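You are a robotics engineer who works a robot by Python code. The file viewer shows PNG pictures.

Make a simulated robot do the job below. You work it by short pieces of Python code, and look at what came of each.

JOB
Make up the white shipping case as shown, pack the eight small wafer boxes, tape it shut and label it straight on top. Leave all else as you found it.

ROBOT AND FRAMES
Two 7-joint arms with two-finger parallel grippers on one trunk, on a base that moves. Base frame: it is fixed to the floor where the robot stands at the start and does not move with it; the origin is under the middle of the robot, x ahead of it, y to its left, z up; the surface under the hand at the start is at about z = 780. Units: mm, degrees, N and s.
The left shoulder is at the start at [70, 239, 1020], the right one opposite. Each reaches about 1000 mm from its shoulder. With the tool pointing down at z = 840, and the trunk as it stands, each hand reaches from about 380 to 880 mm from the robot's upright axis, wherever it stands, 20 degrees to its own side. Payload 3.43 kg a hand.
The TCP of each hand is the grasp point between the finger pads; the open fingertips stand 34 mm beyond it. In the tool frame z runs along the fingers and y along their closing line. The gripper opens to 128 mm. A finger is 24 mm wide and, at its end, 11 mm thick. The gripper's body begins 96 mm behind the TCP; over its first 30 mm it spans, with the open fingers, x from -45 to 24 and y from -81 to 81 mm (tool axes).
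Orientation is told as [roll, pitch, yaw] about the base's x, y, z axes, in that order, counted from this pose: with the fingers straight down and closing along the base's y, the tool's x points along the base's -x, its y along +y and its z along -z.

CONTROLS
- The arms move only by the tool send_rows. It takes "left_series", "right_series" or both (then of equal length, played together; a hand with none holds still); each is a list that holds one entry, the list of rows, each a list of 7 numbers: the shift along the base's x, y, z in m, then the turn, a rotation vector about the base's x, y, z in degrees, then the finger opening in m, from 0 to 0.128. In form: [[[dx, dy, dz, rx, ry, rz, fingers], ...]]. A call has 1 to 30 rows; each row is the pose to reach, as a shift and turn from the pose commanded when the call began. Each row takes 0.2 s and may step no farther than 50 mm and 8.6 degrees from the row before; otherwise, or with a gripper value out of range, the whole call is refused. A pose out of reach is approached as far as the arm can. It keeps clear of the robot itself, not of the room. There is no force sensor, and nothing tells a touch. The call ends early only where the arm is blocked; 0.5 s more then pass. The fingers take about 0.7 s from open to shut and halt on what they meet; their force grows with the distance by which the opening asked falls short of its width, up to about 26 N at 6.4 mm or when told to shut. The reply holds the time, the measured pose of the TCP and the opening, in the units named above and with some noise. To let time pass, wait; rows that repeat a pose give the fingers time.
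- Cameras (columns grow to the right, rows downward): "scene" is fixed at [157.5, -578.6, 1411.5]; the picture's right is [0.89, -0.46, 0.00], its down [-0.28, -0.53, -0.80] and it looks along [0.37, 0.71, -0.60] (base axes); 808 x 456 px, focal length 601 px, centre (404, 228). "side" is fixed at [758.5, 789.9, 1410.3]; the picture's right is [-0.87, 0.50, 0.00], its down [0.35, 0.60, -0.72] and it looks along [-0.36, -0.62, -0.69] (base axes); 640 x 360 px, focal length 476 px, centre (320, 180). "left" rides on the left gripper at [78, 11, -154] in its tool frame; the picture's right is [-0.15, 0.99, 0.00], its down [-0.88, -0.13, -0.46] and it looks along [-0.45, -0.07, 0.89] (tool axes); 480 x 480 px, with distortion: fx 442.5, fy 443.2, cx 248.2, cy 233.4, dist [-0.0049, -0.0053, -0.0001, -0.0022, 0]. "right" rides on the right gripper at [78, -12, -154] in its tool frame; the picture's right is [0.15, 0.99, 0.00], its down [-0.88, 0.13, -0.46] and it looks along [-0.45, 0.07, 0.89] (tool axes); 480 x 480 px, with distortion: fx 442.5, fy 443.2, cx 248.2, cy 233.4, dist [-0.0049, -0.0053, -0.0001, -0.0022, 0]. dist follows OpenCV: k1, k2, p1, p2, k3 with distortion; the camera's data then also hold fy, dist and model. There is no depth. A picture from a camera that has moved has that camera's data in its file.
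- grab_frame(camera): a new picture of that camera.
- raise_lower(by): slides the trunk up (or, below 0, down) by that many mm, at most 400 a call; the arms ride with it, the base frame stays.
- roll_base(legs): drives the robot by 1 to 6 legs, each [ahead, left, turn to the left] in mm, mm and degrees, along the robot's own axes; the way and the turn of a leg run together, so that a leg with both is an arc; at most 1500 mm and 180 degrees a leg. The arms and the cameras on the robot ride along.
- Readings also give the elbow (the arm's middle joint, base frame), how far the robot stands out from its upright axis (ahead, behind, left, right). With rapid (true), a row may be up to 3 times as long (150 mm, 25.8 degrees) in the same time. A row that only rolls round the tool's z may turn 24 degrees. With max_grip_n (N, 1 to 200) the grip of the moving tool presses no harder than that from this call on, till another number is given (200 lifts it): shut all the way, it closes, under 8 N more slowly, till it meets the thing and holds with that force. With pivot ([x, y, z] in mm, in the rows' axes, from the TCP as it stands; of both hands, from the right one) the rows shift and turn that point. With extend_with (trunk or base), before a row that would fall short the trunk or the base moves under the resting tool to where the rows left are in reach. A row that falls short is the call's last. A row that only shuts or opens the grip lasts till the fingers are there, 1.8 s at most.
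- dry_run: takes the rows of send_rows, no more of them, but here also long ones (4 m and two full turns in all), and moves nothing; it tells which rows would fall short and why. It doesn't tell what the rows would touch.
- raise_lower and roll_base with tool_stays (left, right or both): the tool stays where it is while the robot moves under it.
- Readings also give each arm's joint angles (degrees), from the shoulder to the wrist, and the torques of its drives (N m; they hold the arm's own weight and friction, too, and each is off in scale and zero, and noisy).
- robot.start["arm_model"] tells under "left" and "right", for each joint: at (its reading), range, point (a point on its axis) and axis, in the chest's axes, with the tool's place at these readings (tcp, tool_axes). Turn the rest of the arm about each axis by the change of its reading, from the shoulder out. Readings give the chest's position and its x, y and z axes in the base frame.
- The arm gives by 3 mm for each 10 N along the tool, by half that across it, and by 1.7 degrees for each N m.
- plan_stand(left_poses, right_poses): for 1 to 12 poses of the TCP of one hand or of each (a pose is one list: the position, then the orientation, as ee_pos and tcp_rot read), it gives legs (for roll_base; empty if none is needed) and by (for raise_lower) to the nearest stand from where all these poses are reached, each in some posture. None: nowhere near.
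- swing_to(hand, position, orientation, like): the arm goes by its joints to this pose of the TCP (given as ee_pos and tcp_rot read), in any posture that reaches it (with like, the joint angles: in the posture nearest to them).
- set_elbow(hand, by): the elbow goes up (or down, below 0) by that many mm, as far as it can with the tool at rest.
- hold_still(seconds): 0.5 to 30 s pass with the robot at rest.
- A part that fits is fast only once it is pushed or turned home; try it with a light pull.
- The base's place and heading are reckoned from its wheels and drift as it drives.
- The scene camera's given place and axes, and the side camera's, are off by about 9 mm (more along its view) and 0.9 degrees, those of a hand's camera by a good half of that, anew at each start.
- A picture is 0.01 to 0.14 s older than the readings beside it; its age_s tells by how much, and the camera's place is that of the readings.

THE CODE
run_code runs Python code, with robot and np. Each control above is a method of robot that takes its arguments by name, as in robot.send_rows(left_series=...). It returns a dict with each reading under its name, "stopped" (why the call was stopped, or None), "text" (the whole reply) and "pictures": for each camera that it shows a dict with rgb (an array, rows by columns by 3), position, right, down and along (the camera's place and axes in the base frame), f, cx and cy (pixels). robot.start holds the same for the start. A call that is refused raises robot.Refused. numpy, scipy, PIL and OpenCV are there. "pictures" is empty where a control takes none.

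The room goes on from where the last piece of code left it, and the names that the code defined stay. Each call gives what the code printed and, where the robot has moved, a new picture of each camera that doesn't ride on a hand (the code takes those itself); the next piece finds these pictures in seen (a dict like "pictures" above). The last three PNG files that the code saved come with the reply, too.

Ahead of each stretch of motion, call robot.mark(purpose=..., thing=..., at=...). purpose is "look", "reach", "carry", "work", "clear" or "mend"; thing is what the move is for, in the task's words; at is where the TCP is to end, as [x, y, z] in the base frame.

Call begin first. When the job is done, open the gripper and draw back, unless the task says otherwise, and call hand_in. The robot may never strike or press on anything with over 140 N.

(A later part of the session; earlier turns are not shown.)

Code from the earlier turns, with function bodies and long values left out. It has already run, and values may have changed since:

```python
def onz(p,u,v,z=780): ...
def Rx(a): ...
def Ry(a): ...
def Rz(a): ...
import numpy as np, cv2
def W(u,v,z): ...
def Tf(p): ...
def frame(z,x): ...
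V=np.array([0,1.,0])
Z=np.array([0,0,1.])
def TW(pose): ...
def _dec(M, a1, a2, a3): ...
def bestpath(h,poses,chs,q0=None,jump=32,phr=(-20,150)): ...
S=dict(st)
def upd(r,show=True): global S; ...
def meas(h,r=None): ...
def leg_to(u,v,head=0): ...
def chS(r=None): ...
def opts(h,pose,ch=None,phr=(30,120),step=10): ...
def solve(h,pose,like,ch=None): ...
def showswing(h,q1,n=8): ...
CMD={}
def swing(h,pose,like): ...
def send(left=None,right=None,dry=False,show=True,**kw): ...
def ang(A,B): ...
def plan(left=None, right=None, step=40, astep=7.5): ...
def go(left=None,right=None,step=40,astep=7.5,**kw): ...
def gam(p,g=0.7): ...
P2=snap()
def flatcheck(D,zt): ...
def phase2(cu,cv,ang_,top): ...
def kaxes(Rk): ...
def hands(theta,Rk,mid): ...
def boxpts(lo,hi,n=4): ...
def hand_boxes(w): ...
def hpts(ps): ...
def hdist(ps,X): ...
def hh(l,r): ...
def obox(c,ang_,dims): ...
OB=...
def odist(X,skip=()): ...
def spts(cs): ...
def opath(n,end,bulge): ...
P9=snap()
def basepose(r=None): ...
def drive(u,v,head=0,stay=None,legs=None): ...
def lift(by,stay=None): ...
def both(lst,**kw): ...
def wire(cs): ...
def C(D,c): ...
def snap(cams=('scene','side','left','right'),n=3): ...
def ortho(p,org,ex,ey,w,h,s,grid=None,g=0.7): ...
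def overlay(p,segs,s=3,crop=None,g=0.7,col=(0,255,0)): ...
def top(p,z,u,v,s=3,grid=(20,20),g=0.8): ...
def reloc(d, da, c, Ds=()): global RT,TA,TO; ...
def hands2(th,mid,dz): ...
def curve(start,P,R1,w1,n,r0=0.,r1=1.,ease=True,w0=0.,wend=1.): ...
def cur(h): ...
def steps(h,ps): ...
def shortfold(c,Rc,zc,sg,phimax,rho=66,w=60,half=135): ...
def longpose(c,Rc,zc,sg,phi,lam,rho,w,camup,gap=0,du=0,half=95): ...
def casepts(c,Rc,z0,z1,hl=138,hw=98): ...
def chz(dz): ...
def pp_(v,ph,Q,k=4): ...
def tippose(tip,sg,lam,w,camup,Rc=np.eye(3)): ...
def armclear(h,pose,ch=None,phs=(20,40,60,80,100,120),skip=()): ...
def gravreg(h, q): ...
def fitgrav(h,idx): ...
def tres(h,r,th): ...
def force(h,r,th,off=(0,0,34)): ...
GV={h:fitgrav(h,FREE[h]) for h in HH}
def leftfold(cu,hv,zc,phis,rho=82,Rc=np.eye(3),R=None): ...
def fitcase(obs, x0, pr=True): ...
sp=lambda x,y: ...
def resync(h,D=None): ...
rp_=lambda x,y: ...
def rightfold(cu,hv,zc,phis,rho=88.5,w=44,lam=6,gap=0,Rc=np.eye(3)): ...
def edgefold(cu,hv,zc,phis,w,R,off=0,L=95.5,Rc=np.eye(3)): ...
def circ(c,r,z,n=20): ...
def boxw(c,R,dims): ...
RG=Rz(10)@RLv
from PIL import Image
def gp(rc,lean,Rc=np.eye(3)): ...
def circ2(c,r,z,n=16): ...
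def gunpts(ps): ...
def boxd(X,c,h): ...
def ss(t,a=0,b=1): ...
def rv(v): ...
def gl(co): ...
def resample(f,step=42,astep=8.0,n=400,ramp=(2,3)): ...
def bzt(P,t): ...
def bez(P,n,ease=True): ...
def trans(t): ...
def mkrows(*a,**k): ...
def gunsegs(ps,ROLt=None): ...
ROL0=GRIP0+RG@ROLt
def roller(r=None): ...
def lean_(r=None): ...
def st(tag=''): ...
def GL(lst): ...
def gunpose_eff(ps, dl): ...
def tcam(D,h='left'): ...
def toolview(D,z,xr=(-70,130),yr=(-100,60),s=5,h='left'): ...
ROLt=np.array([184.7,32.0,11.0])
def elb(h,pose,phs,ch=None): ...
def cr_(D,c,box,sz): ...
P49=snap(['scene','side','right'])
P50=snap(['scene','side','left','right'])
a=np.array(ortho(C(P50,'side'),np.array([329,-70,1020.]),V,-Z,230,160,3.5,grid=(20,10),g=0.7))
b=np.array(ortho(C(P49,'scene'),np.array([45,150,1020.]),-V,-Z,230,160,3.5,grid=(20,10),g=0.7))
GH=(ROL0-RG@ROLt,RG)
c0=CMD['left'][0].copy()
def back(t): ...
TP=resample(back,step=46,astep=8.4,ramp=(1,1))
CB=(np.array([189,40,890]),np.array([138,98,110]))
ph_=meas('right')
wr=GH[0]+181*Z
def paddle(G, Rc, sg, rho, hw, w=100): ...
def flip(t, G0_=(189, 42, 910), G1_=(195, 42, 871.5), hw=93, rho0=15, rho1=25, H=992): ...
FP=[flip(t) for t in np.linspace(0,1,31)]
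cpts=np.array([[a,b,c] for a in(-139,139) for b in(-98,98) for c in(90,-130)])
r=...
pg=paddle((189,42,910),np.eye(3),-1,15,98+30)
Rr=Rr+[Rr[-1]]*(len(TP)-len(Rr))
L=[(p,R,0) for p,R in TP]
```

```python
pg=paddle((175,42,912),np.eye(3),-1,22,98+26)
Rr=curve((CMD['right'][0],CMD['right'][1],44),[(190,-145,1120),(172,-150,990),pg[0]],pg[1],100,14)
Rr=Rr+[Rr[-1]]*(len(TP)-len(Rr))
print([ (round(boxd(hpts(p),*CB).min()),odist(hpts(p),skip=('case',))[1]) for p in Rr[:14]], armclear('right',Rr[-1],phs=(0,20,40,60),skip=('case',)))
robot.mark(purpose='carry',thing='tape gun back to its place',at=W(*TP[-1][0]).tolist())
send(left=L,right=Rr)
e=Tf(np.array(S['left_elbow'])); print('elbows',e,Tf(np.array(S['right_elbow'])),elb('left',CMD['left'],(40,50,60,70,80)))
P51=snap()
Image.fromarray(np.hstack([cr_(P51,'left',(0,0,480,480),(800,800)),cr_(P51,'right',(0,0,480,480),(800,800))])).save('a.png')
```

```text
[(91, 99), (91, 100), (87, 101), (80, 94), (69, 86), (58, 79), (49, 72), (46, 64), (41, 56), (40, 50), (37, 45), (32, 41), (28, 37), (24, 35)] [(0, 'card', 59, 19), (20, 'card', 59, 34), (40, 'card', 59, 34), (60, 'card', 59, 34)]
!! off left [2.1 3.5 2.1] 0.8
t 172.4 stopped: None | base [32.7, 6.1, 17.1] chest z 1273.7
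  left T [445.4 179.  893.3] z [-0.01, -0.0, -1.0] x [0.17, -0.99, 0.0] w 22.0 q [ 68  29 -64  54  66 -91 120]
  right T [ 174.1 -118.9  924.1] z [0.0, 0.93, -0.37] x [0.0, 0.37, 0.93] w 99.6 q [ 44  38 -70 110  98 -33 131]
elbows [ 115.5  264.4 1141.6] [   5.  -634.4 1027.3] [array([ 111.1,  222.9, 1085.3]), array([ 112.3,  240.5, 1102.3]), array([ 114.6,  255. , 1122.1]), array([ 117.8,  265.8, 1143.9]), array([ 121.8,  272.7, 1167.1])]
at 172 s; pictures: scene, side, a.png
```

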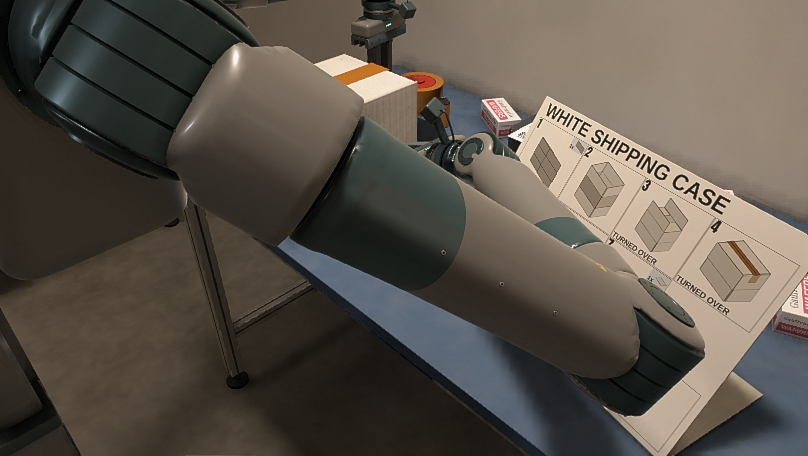

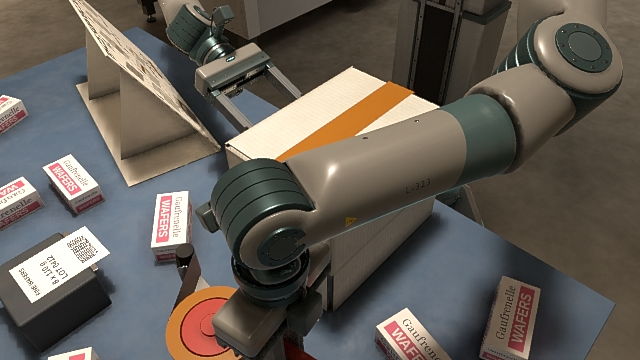

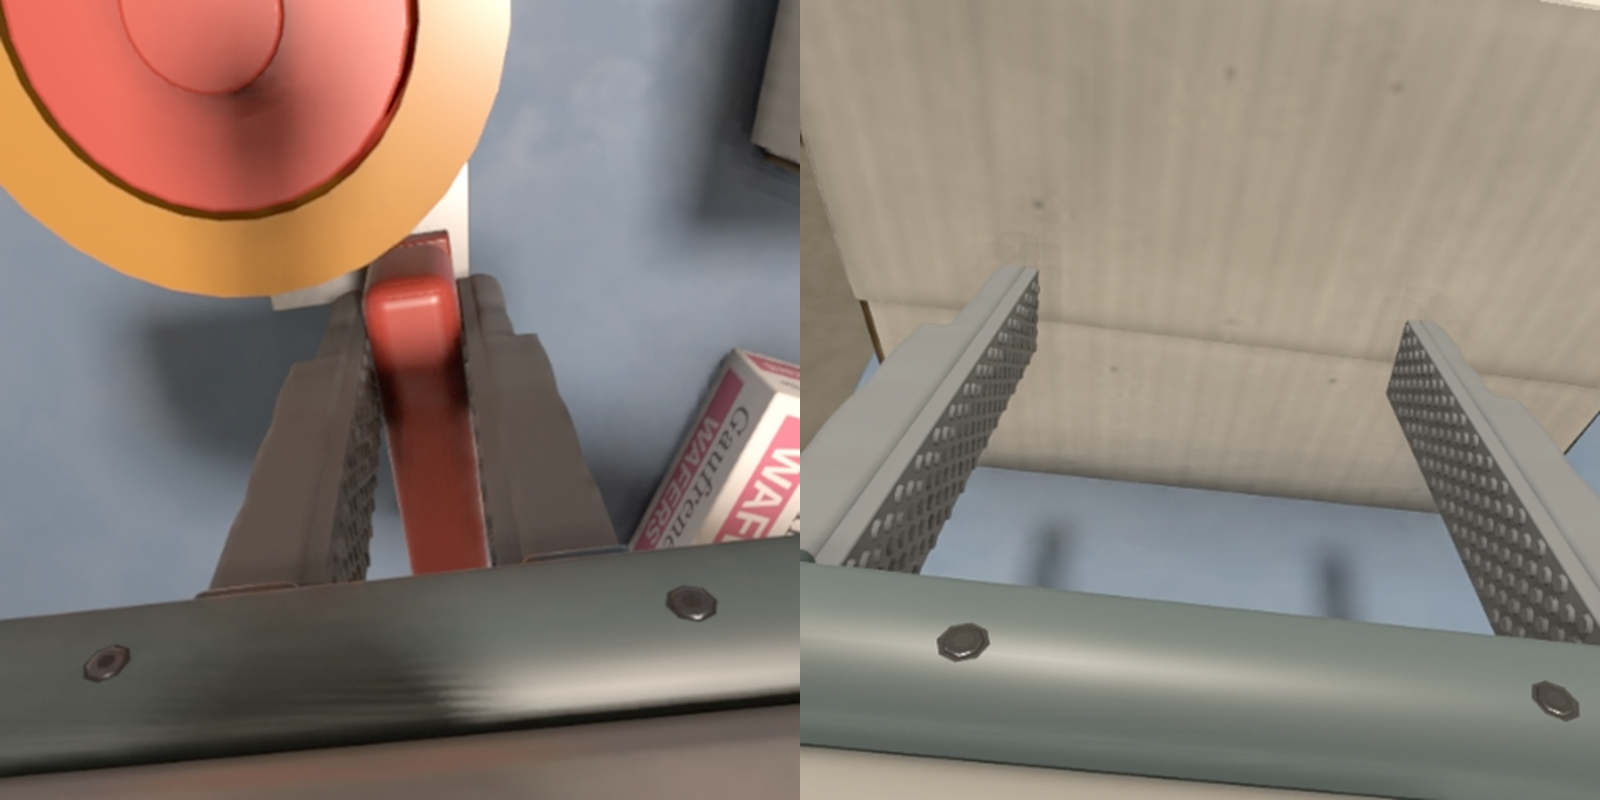

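```python
gh=GH[0]+[-0.5,0,0]
robot.mark(purpose='carry',thing='tape gun back to its place',at=W(*gh).tolist())
send(left=[(gh+[0,0,42],RG,0),(gh+[0,0,17],RG,0),(gh+[0,0,4],RG,0),(gh+[0,0,-1.5],RG,0)],show=False); print(meas('left')[0],force('left',S,GV['left']))
pgl=paddle((189,42,912),np.eye(3),1,22,98+26)
L=[(gh+[0,0,-1.5],RG,42),(gh+[0,0,15],RG,44),(gh+[0,2,48],RG,48)]
L+=curve(L[-1],[(438,200,950),(380,300,960),(215,290,950),pgl[0]],pgl[1],100,16,r0=0.05,r1=0.9,ease=True)
print([ (round(boxd(hpts(p),*CB).min()),odist(hpts(p),skip=('case',))) for p in L])
print(steps('left',L))
d=send(left=L,dry=True)
```

```text
[442.1 177.1 822.2] [ 1.2 -0.3  5.5]
[(38, ('gun', 0)), (38, ('gun', 0)), (38, ('gun', 0)), (38, ('gun', 5)), (39, ('gun', 18)), (47, ('gun', 32)), (66, ('gun', 45)), (72, ('gun', 56)), (75, ('gun', 63)), (83, ('gun', 71)), (90, ('gun', 84)), (93, ('b2', 93)), (91, ('b2', 93)), (85, ('b2', 92)), (76, ('b2', 91)), (64, ('b2', 89)), (51, ('b2', 90)), (38, ('b2', 93)), (28, ('b2', 94))]
(np.float64(33.1), np.float64(6.3))
every row is in reach
at 174 s; pictures: scene, side
```

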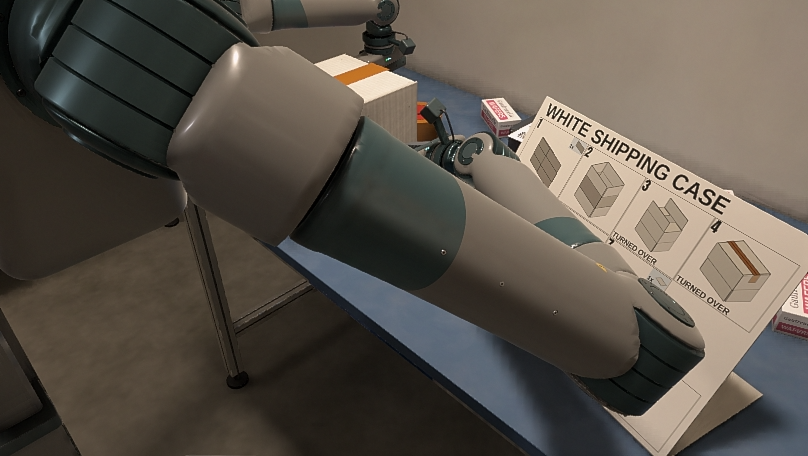

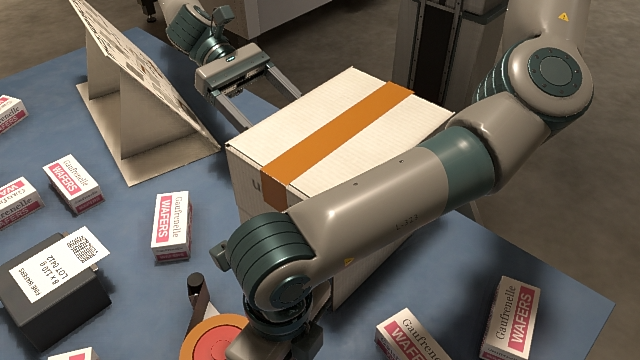

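```python
robot.mark(purpose='clear',thing='tape gun',at=W(*(gh+[0,2,48])).tolist())
send(left=[(gh+[0,0,-3],RG,0),(gh+[0,0,-3],RG,42)],show=False)
robot.mark(purpose='reach',thing='case, left wall',at=W(*pgl[0]).tolist())
send(left=L[1:])
P52=snap()
Image.fromarray(np.hstack([cr_(P52,'left',(0,0,480,480),(800,800)),cr_(P52,'right',(0,0,480,480),(800,800))])).save('a.png')
cs=casepts(np.array([189,42]),np.eye(3),882,1000)
Image.fromarray(np.array(overlay(C(P52,'side'),wire(cs)+gunsegs(GH),3,(100,30,540,360)))).save('b.png')
```

```text
t 178.6 stopped: None | base [32.7, 6.1, 17.1] chest z 1274.7
  left T [189.8 204.2 927.6] z [-0.0, -0.93, -0.38] x [0.0, -0.38, 0.93] w 100.1 q [ 20  60 -28  86 131 -78  87]
  right T [ 174.8 -119.   923.5] z [0.0, 0.93, -0.37] x [0.0, 0.37, 0.93] w 99.6 q [ 44  38 -70 110  99 -34 130]
at 179 s; pictures: scene, side, a.png, b.png
```

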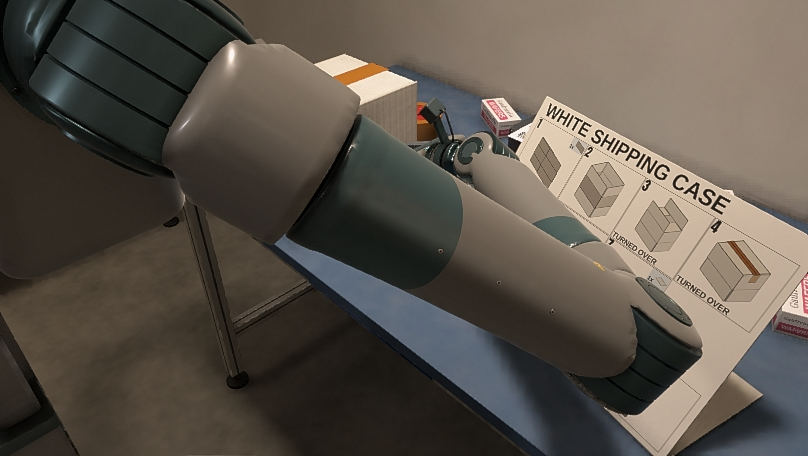

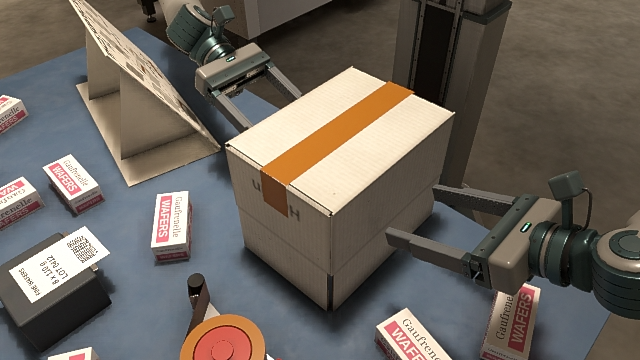

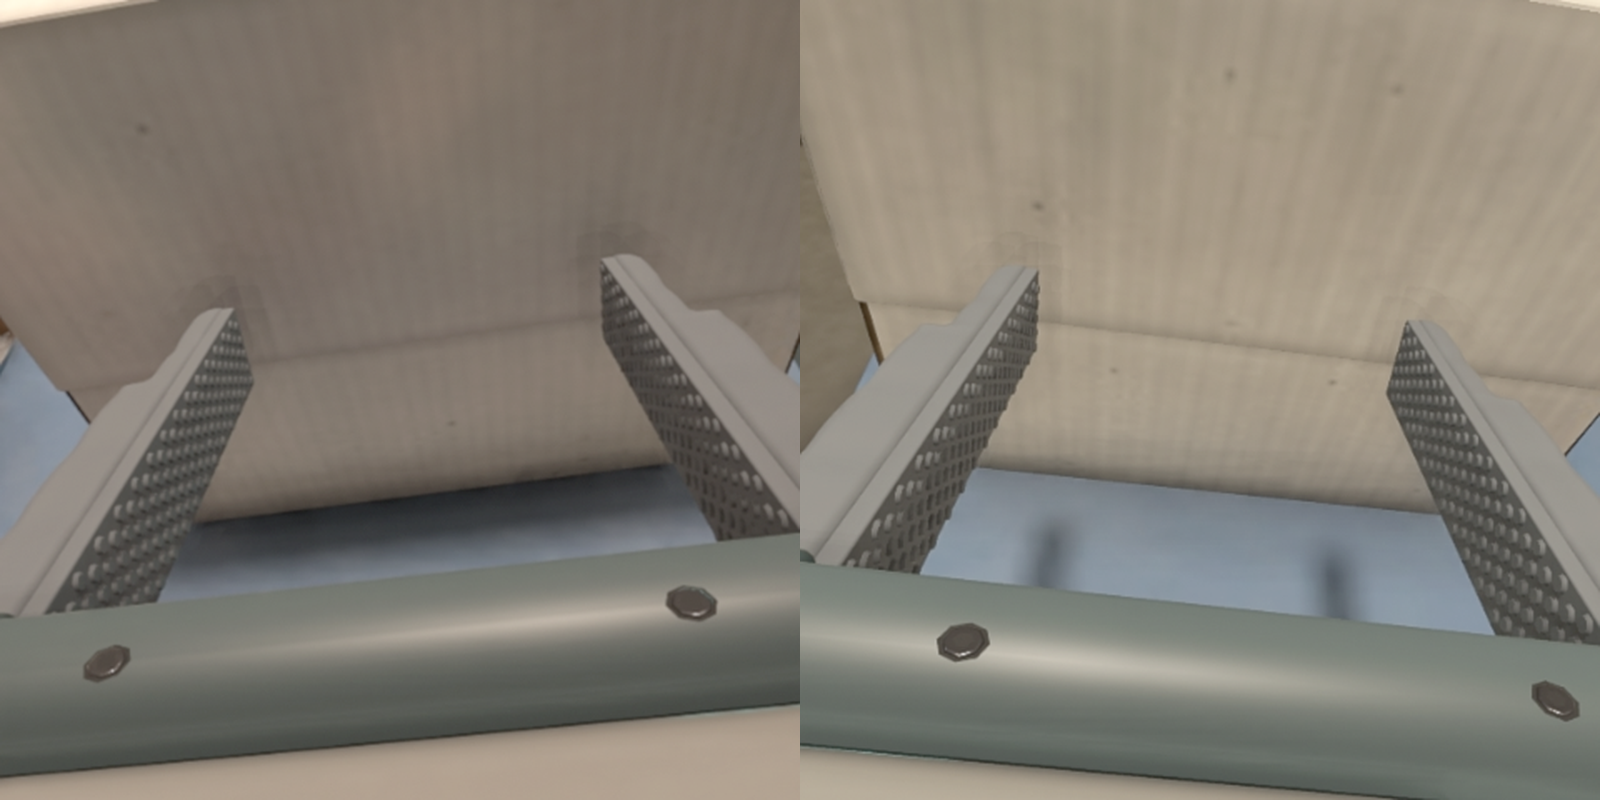

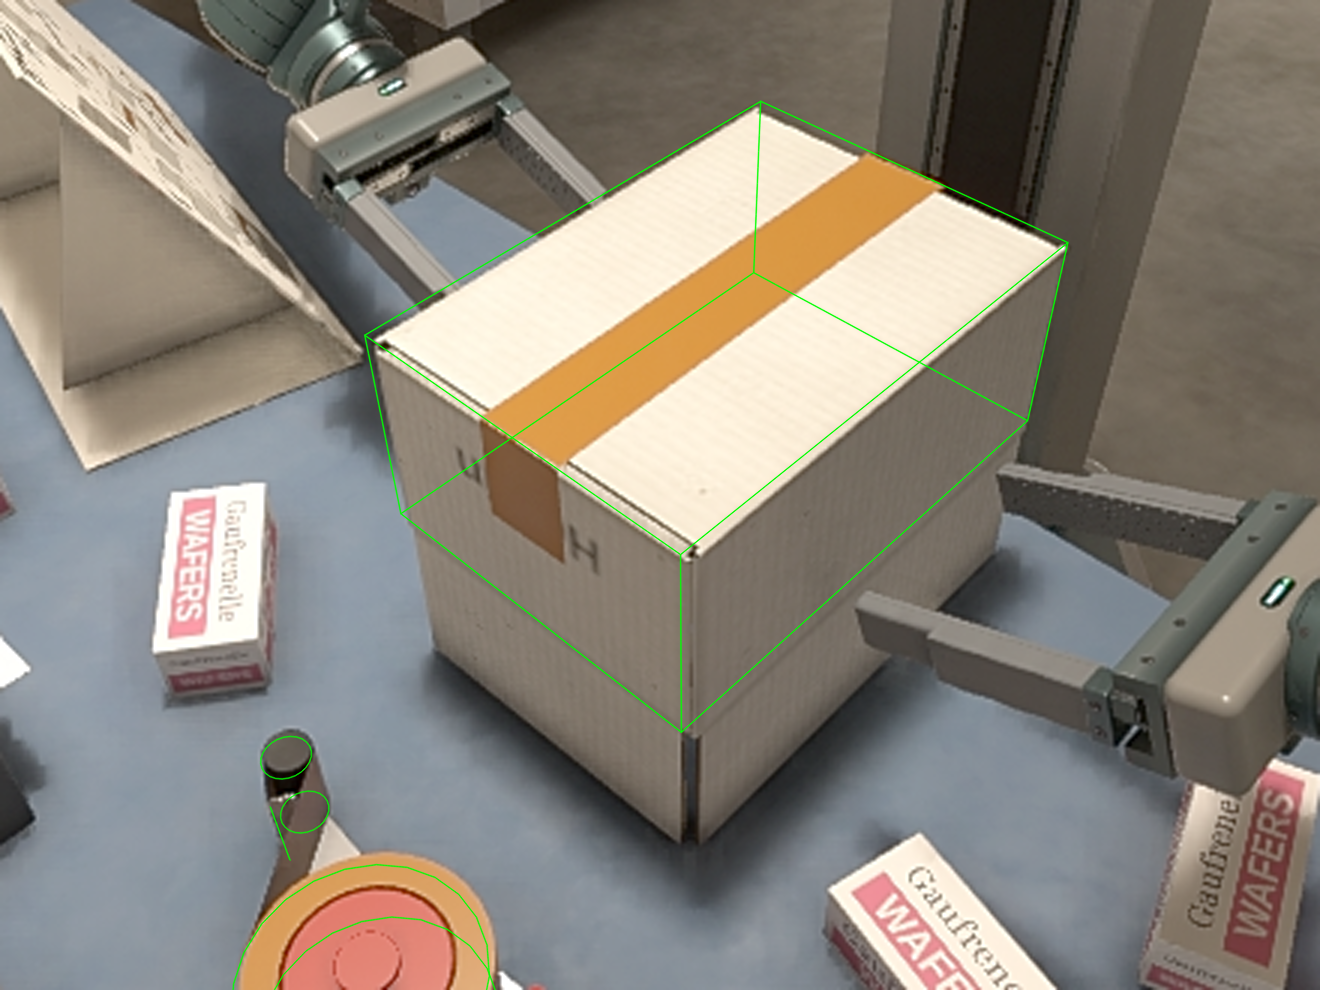

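```python
k=0.6
pl_=C(P52,'left'); pr_=C(P52,'right')
print('L bottom',onz(pl_,200*k,521*k,780.5),onz(pl_,667*k,464*k,780.5),'top',onz(pl_,1*k,26*k,998),onz(pl_,158*k,1*k,998),'crease',onz(pl_,66*k,390*k,879),onz(pl_,795*k,288*k,879))
print('R bottom',onz(pr_,180*k,467*k,780.5),onz(pr_,637*k,513*k,780.5),'top',onz(pr_,742*k,1*k,998),onz(pr_,799*k,10*k,998),'crease',onz(pr_,62*k,301*k,879),onz(pr_,799*k,388*k,879))
print(meas('left')[0]-CMD['left'][0],meas('right')[0]-CMD['right'][0])
```

```text
L bottom [303.8 142.6 780.5] [ 95.5 140.3 780.5] top [269.3 151.1 998. ] [233.7 151.5 998. ] crease [315.6 147.  879. ] [ 66.6 142.3 879. ]
R bottom [ 86.5 -54.2 780.5] [289.9 -50.6 780.5] top [231.6 -63.1 998. ] [244.8 -62.6 998. ] crease [ 61.2 -61.7 879. ] [311.  -57.7 879. ]
[0.8 2.1 2. ] [-0.2 -1.  -2.1]
at 179 s; pictures: none, as the robot has not moved
```

```python
Rc0=Rz(1.0); Gs=np.array([189,43,909.])
robot.mark(purpose='reach',thing='case, long walls',at=W(*paddle(Gs,Rc0,1,22,92)[0]).tolist())
Ls=[paddle(Gs+[0,0,dz],Rc0,1,22,hw) for hw,dz in((112,2),(103,0),(97,0),(92,0))]
Rs=[paddle(Gs+[du,0,dz],Rc0,-1,22,hw) for hw,du,dz in((112,-6,2),(103,-1,0),(97,0,0),(92,0,0))]
send(left=Ls,right=Rs)
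print(force('left',S,GV['left']),force('right',S,GV['right']),meas('left')[0]-CMD['left'][0],meas('right')[0]-CMD['right'][0])
def flip(t,G1_=(176,46,871),hw=92,rho0=22,rho1=26,H=998):
    ro=180*np.clip((t-0.10)/0.80,0,1)
    up=ss(t,-0.04,0.26); dn=ss(t,0.72,1.03)/ss(1.0,0.72,1.03)
    up=(up-ss(0.0,-0.04,0.26))/(1-ss(0.0,-0.04,0.26))
    G=Gs+(np.array(G1_)-Gs)*ss(t,0.1,0.9)+np.array([-18,22,0])*np.sin(np.pi*np.clip((t-0.05)/0.9,0,1))**1.0
    G[2]=Gs[2]+(H-Gs[2])*up-(H-G1_[2])*dn
    c=np.cos(np.radians(ro)); rho=rho0*c if c>0 else rho1*c
    Rc=Rz(1.0*(1-t))@Ry(-ro)
    return paddle(G,Rc,1,rho,hw),paddle(G,Rc,-1,rho,hw),G,Rc
def resample_t(f,step=42,astep=8.0,n=400,ramp=(1,1)):
    return [x[2] for x in resample(lambda t:(f(t)[0],f(t)[1],t),step,astep,n,ramp)]
tt=resample_t(lambda t:flip(t)[0],step=22,astep=8.3,ramp=(1,2)); FP=[flip(t) for t in tt]; print(len(FP))
cpts=np.array([[a,b,c] for a in(-139,139) for b in(-98,98) for c in(91,-128.5)])
print([round((f[2]+cpts@f[3].T)[:,2].min()) for f in FP])
print([min(odist(hpts(f[1]),skip=('case',))[1],99) for f in FP]); print([min(odist(hpts(f[0]),skip=('case',))[1],99) for f in FP])
print([odist(f[2]+cpts@f[3].T,skip=('case',))[1] for f in FP])
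print([armclear('right',f[1],phs=(40,),skip=('case',))[0][2:] for f in FP[::3]])
d=send(left=[f[0] for f in FP],right=[f[1] for f in FP],dry=True)
```

```text
!! off left [0.7 7.6 2.1] 0.2
!! off right [ 2.6 -5.5  0.4] 0.2
t 179.6 stopped: None | base [32.7, 6.1, 17.1] chest z 1274.7
  left T [187.5 178.6 924.7] z [0.01, -0.93, -0.38] x [0.01, -0.38, 0.93] w 100.1 q [ 19  60 -29  90 130 -74  90]
  right T [193.8 -90.5 923. ] z [-0.02, 0.93, -0.37] x [-0.0, 0.37, 0.93] w 99.7 q [ 46  33 -70 105  99 -35 130]
[  0.5 -11.9  -0.4] [ 0.9 15.6 -2.2] [0.7 7.6 2.1] [ 2.6 -5.5  0.4]
29
[791, 812, 817, 816, 816, 815, 812, 809, 810, 814, 821, 831, 844, 858, 848, 840, 835, 832, 832, 835, 840, 842, 839, 834, 829, 822, 801, 787, 780]
[49, 59, 74, 91, 99, 99, 99, 99, 99, 99, 99, 89, 71, 54, 40, 29, 24, 24, 29, 41, 58, 67, 71, 74, 65, 53, 40, 33, 30]
[99, 99, 99, 99, 99, 99, 99, 99, 99, 98, 93, 91, 92, 95, 93, 94, 99, 99, 99, 99, 99, 99, 99, 99, 85, 68, 47, 33, 25]
[70, 67, 71, 89, 105, 129, 137, 117, 97, 80, 68, 62, 59, 62, 72, 89, 110, 125, 107, 92, 81, 75, 70, 66, 63, 64, 67, 68, 68]
[(51, 38), (103, 29), (128, 24), (110, 27), (75, 34), (44, 40), (38, 42), (62, 38), (78, 34), (57, 38)]
every row is in reach
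at 180 s; pictures: scene, side
```

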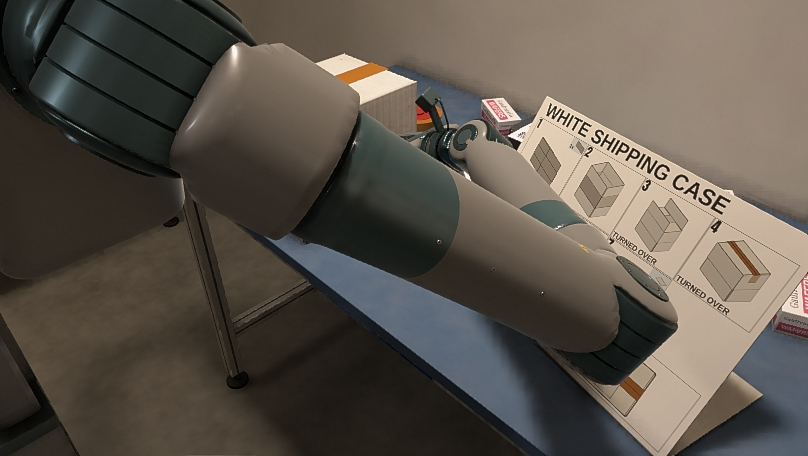

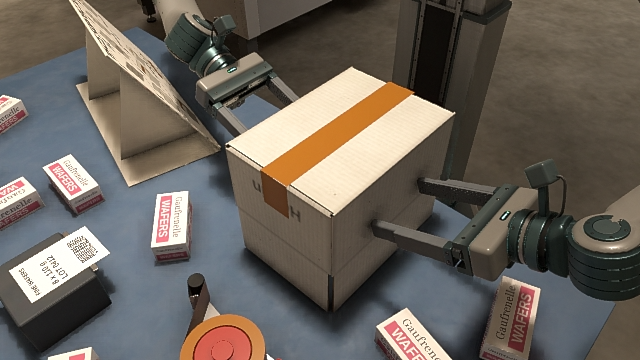

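```python
robot.mark(purpose='carry',thing='case, turned upright',at=W(*FP[-1][0][0]).tolist())
send(left=[f[0] for f in FP[:-2]],right=[f[1] for f in FP[:-2]])
print(force('left',S,GV['left']),force('right',S,GV['right']),meas('left')[0]-CMD['left'][0],meas('right')[0]-CMD['right'][0])
P53=snap()
G=FP[-3][2]; cs=casepts(G[:2],np.eye(3),G[2]-91,G[2]+33)
Image.fromarray(np.array(overlay(C(P53,'side'),wire(cs),3,(100,30,540,360)))).save('b.png')
```

```text
!! off left [1.8 5.4 2.3] 0.4
!! off right [ 1.7 -5.8 -1. ] 0.6
t 185.6 stopped: None | base [32.7, 6.1, 17.1] chest z 1273.4
  left T [177.3 179.7 910.6] z [-0.0, -0.9, -0.44] x [0.0, 0.44, -0.9] w 100.1 q [ 11  45  -3  92 109 -91 -80]
  right T [177.4 -87.1 907.3] z [0.01, 0.89, -0.45] x [-0.0, -0.45, -0.89] w 99.8 q [  78   31 -118  108   -2    4   68]
[  2.  -16.2   0.3] [-1.6 17.8  1.6] [1.8 5.4 2.3] [ 1.7 -5.8 -1. ]
at 186 s; pictures: scene, side, b.png
```

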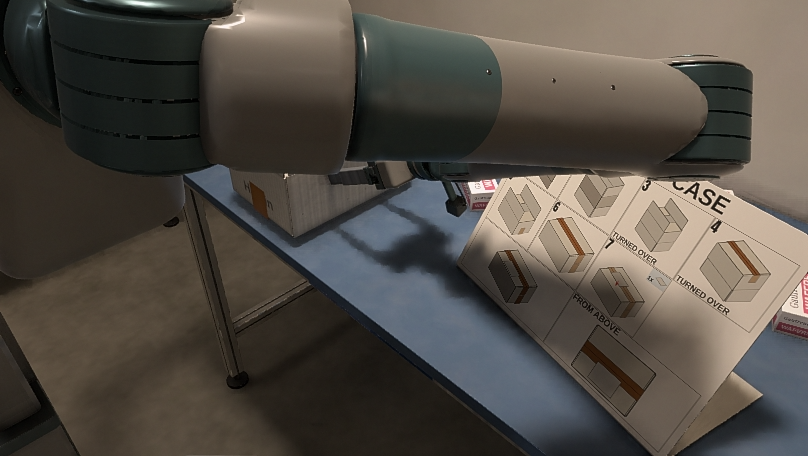

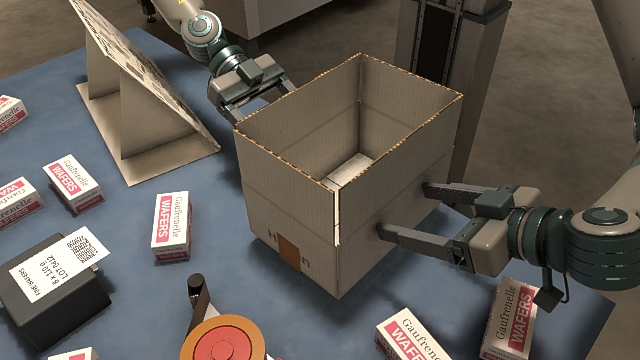

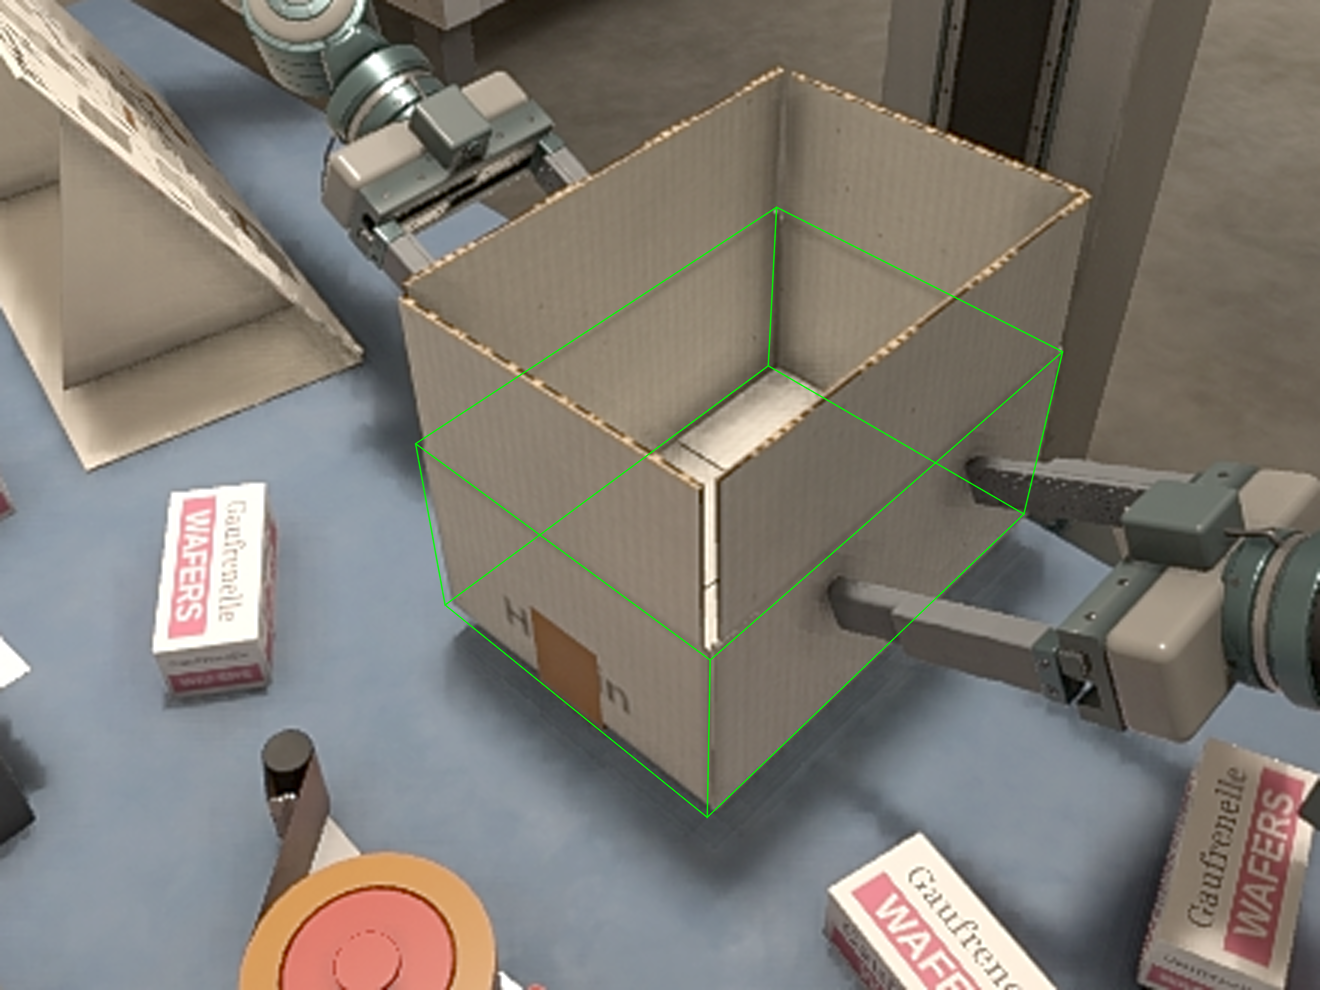

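```python
G1=FP[-1][2]; R1=FP[-1][3]
Ls=[FP[-2][0],paddle(G1+[0,0,0.5],R1,1,-26,92),paddle(G1+[0,0,-0.5],R1,1,-26,94)]
Rs=[FP[-2][1],paddle(G1+[0,0,1.5],R1,-1,-26,92),paddle(G1+[0,0,1.0],R1,-1,-26,94)]
send(left=Ls,right=Rs,show=False); print(force('left',S,GV['left']),force('right',S,GV['right']),meas('left')[0],meas('right')[0])
Ls=[paddle(G1+[0,0,dz],R1,1,-26,hw) for hw,dz in((100,-0.5),(110,3),(124,16))]
Rs=[paddle(G1+[du,0,dz],R1,-1,-26,hw) for hw,du,dz in((100,0,1),(110,-2,4),(122,-8,17))]
robot.mark(purpose='clear',thing='case',at=W(*Ls[-1][0]).tolist())
send(left=Ls,right=Rs)
P54=snap()
Image.fromarray(np.hstack([cr_(P54,'left',(0,0,480,480),(800,800)),cr_(P54,'right',(0,0,480,480),(800,800))])).save('a.png')
Image.fromarray(np.array(top(C(P54,'side'),821,(0,720),(-640,460),1.6,grid=(50,50)))).save('b.png')
Image.fromarray(np.array(top(C(P2,'scene'),821,(0,760),(-900,460),1.3,grid=(50,50)))).save('c.png')
```

```text
!! off left [1.  4.7 0.5] 0.2
[  1.7 -11.4   0.9] [-1.1 13.6  0.6] [177.  180.5 887.1] [176.6 -86.6 887.7]
t 188.2 stopped: None | base [32.7, 6.1, 17.1] chest z 1273.4
  left T [178.8 207.  903.6] z [0.0, -0.9, -0.44] x [-0.0, 0.44, -0.9] w 100.1 q [ 11  46  -2  87 110 -93 -83]
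  right T [ 168.  -112.1  902.7] z [-0.0, 0.9, -0.44] x [0.0, -0.44, -0.9] w 99.5 q [  78   34 -118  110   -3    6   66]
at 188 s; pictures: scene, side, a.png, b.png, c.png
```

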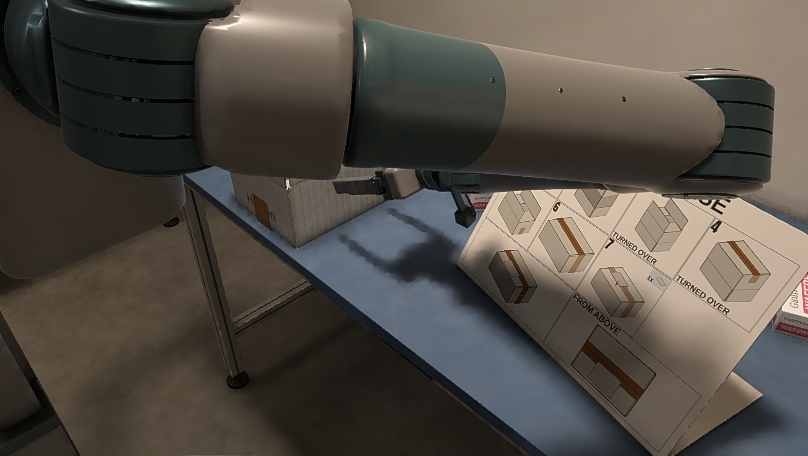

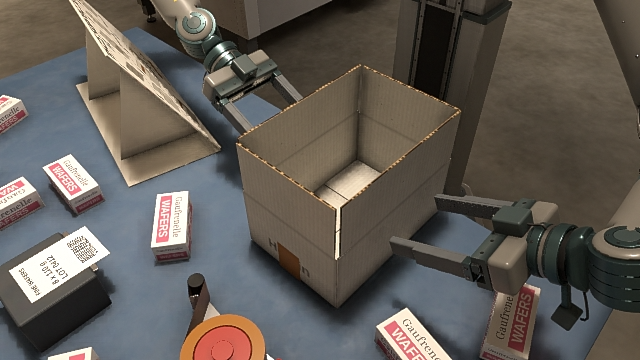

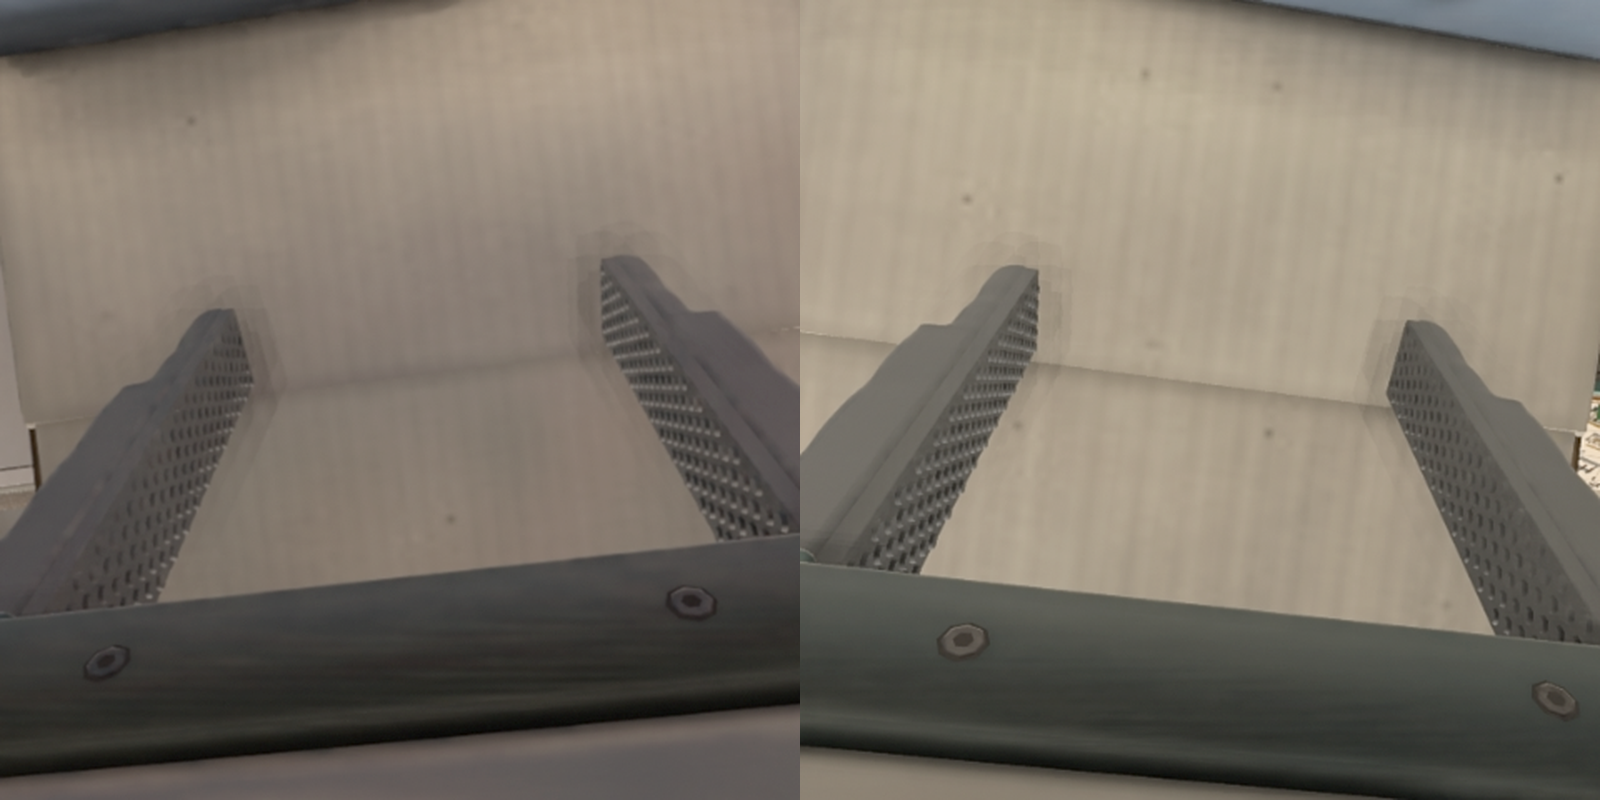

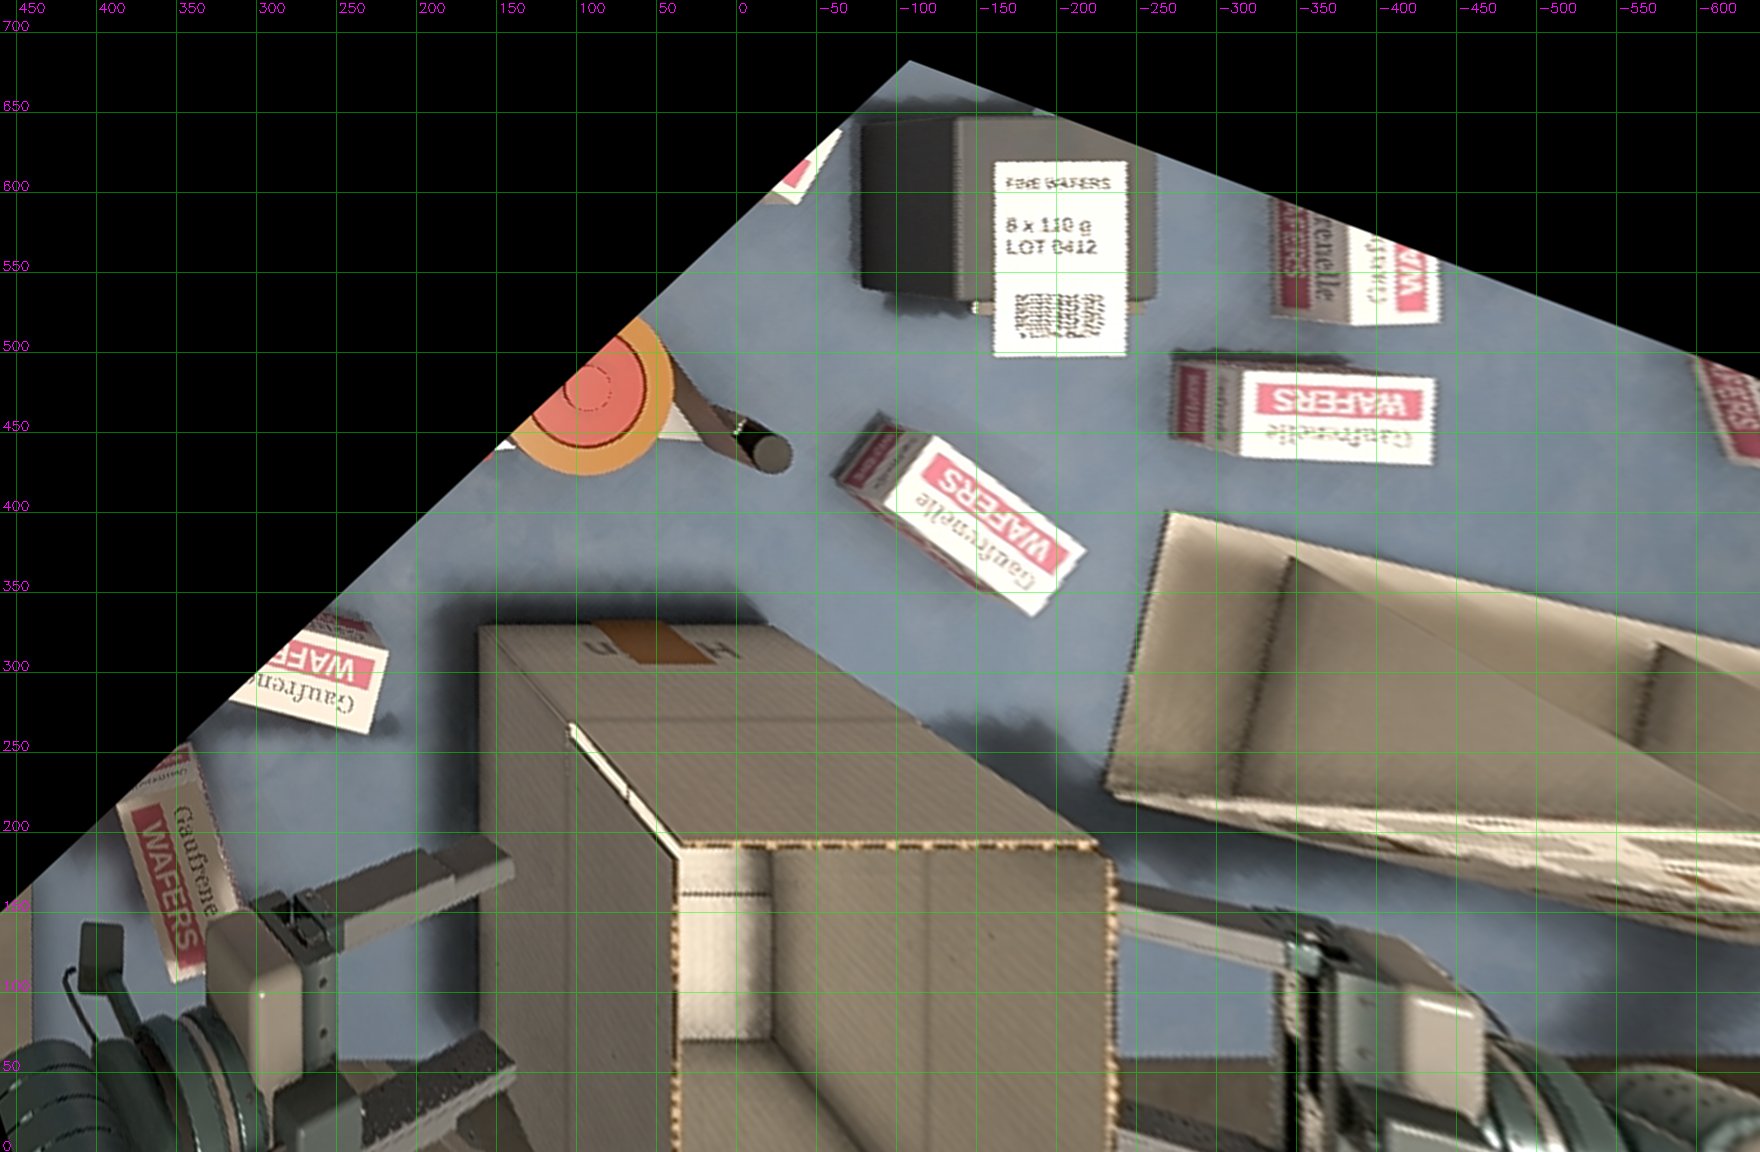

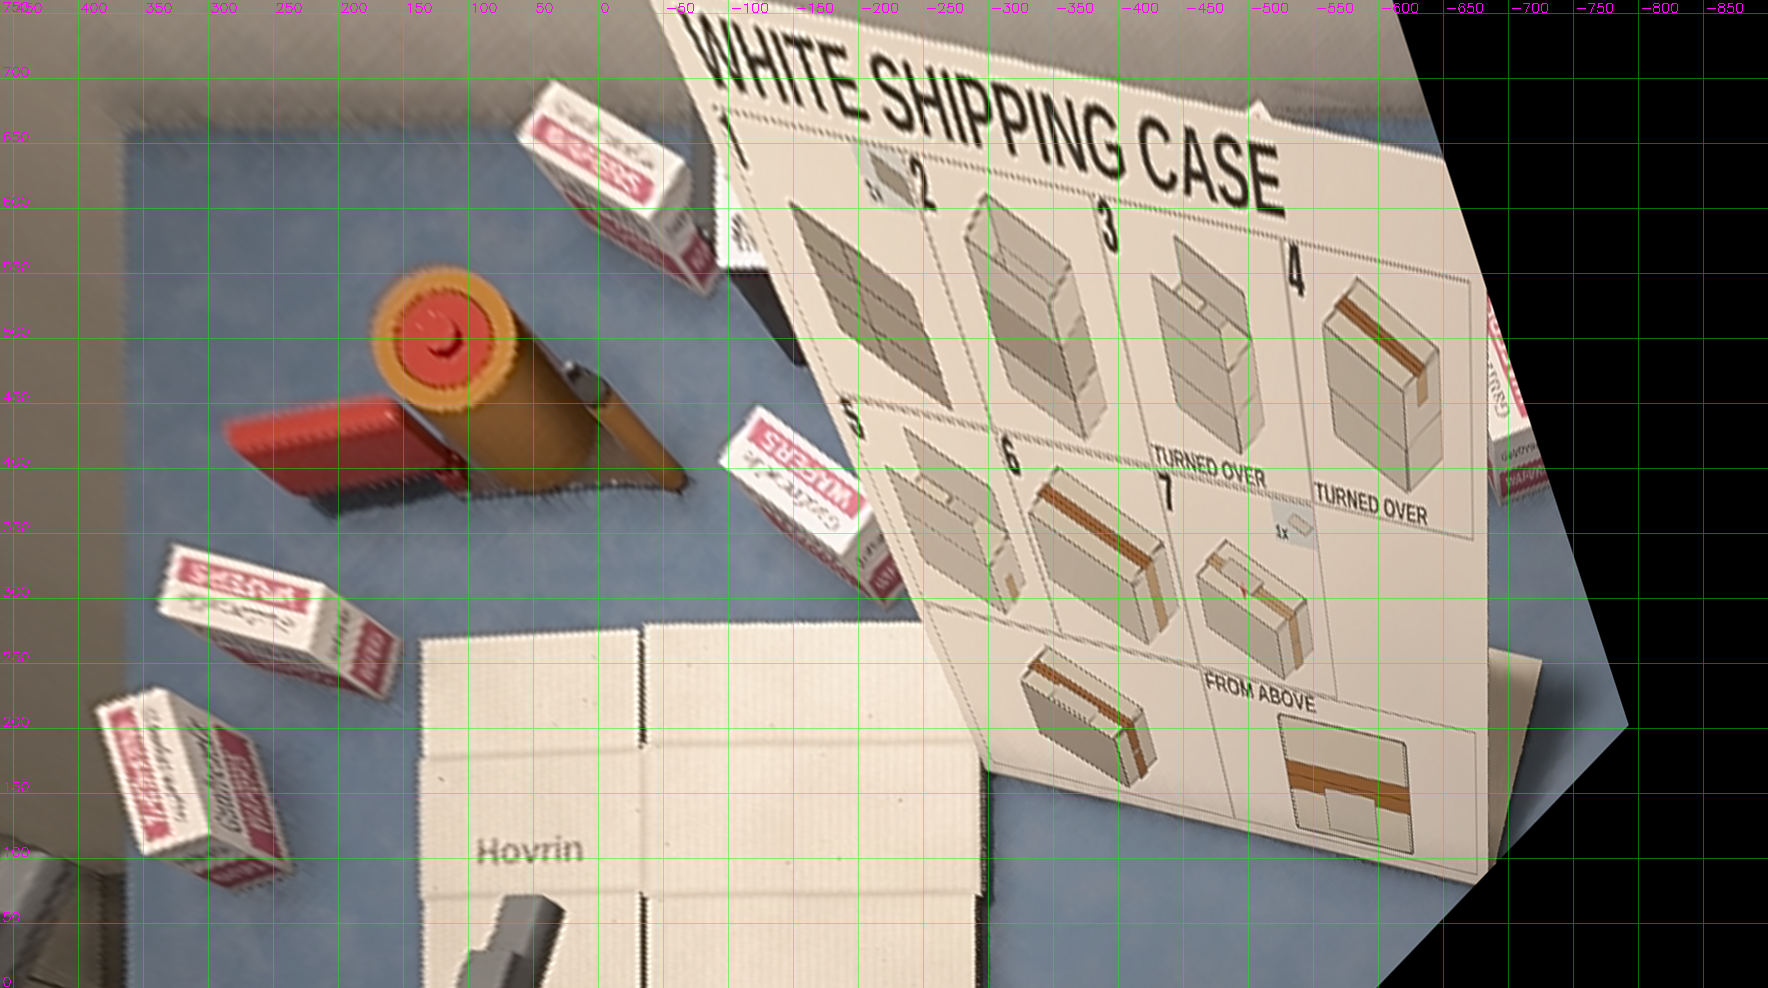

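```python
ps_=C(P54,'side')
def onv(p,x,y,v):
    o=np.array(p['position']); X=onz(p,x,y,0); return o+(X-o)*(v-o[1])/(X[1]-o[1])
print('column front centre',[onv(ps_,x,y,-154) for x,y in((435,20),(431,60),(429,80))])
print(basepose())
im=ortho(ps_,np.array([-255,-300,1100.]),V,-Z,300,600,1.5,grid=(50,50),g=0.5)
im2=top(C(P9,'side'),250,(-950,0),(-600,300),1,grid=(50,50))
im3=top(C(P54,'side'),250,(-950,0),(-600,300),1,grid=(50,50))
Image.fromarray(np.array(im)).save('a.png'); Image.fromarray(np.hstack([np.array(im2),np.array(im3)])).save('b.png')
print(P9['S']['robot x, y, heading'], Tf(np.array(P9['S']['robot x, y, heading'][:2]+[0])))
Image.fromarray(cr_(P54,'side',(360,0,560,240),(1000,1200))).save('c.png')
```

```text
column front centre [array([-364. , -154. ,  897.9]), array([-376.5, -154. ,  786.8]), array([-383.4, -154. ,  724.8])]
(array([-321.3, -154.1,    0. ]), 0.05000000000000071)
[-229.1, 66.2, 17.5] [-554.   -19.9    0. ]
at 188 s; pictures: a.png, b.png, c.png
```

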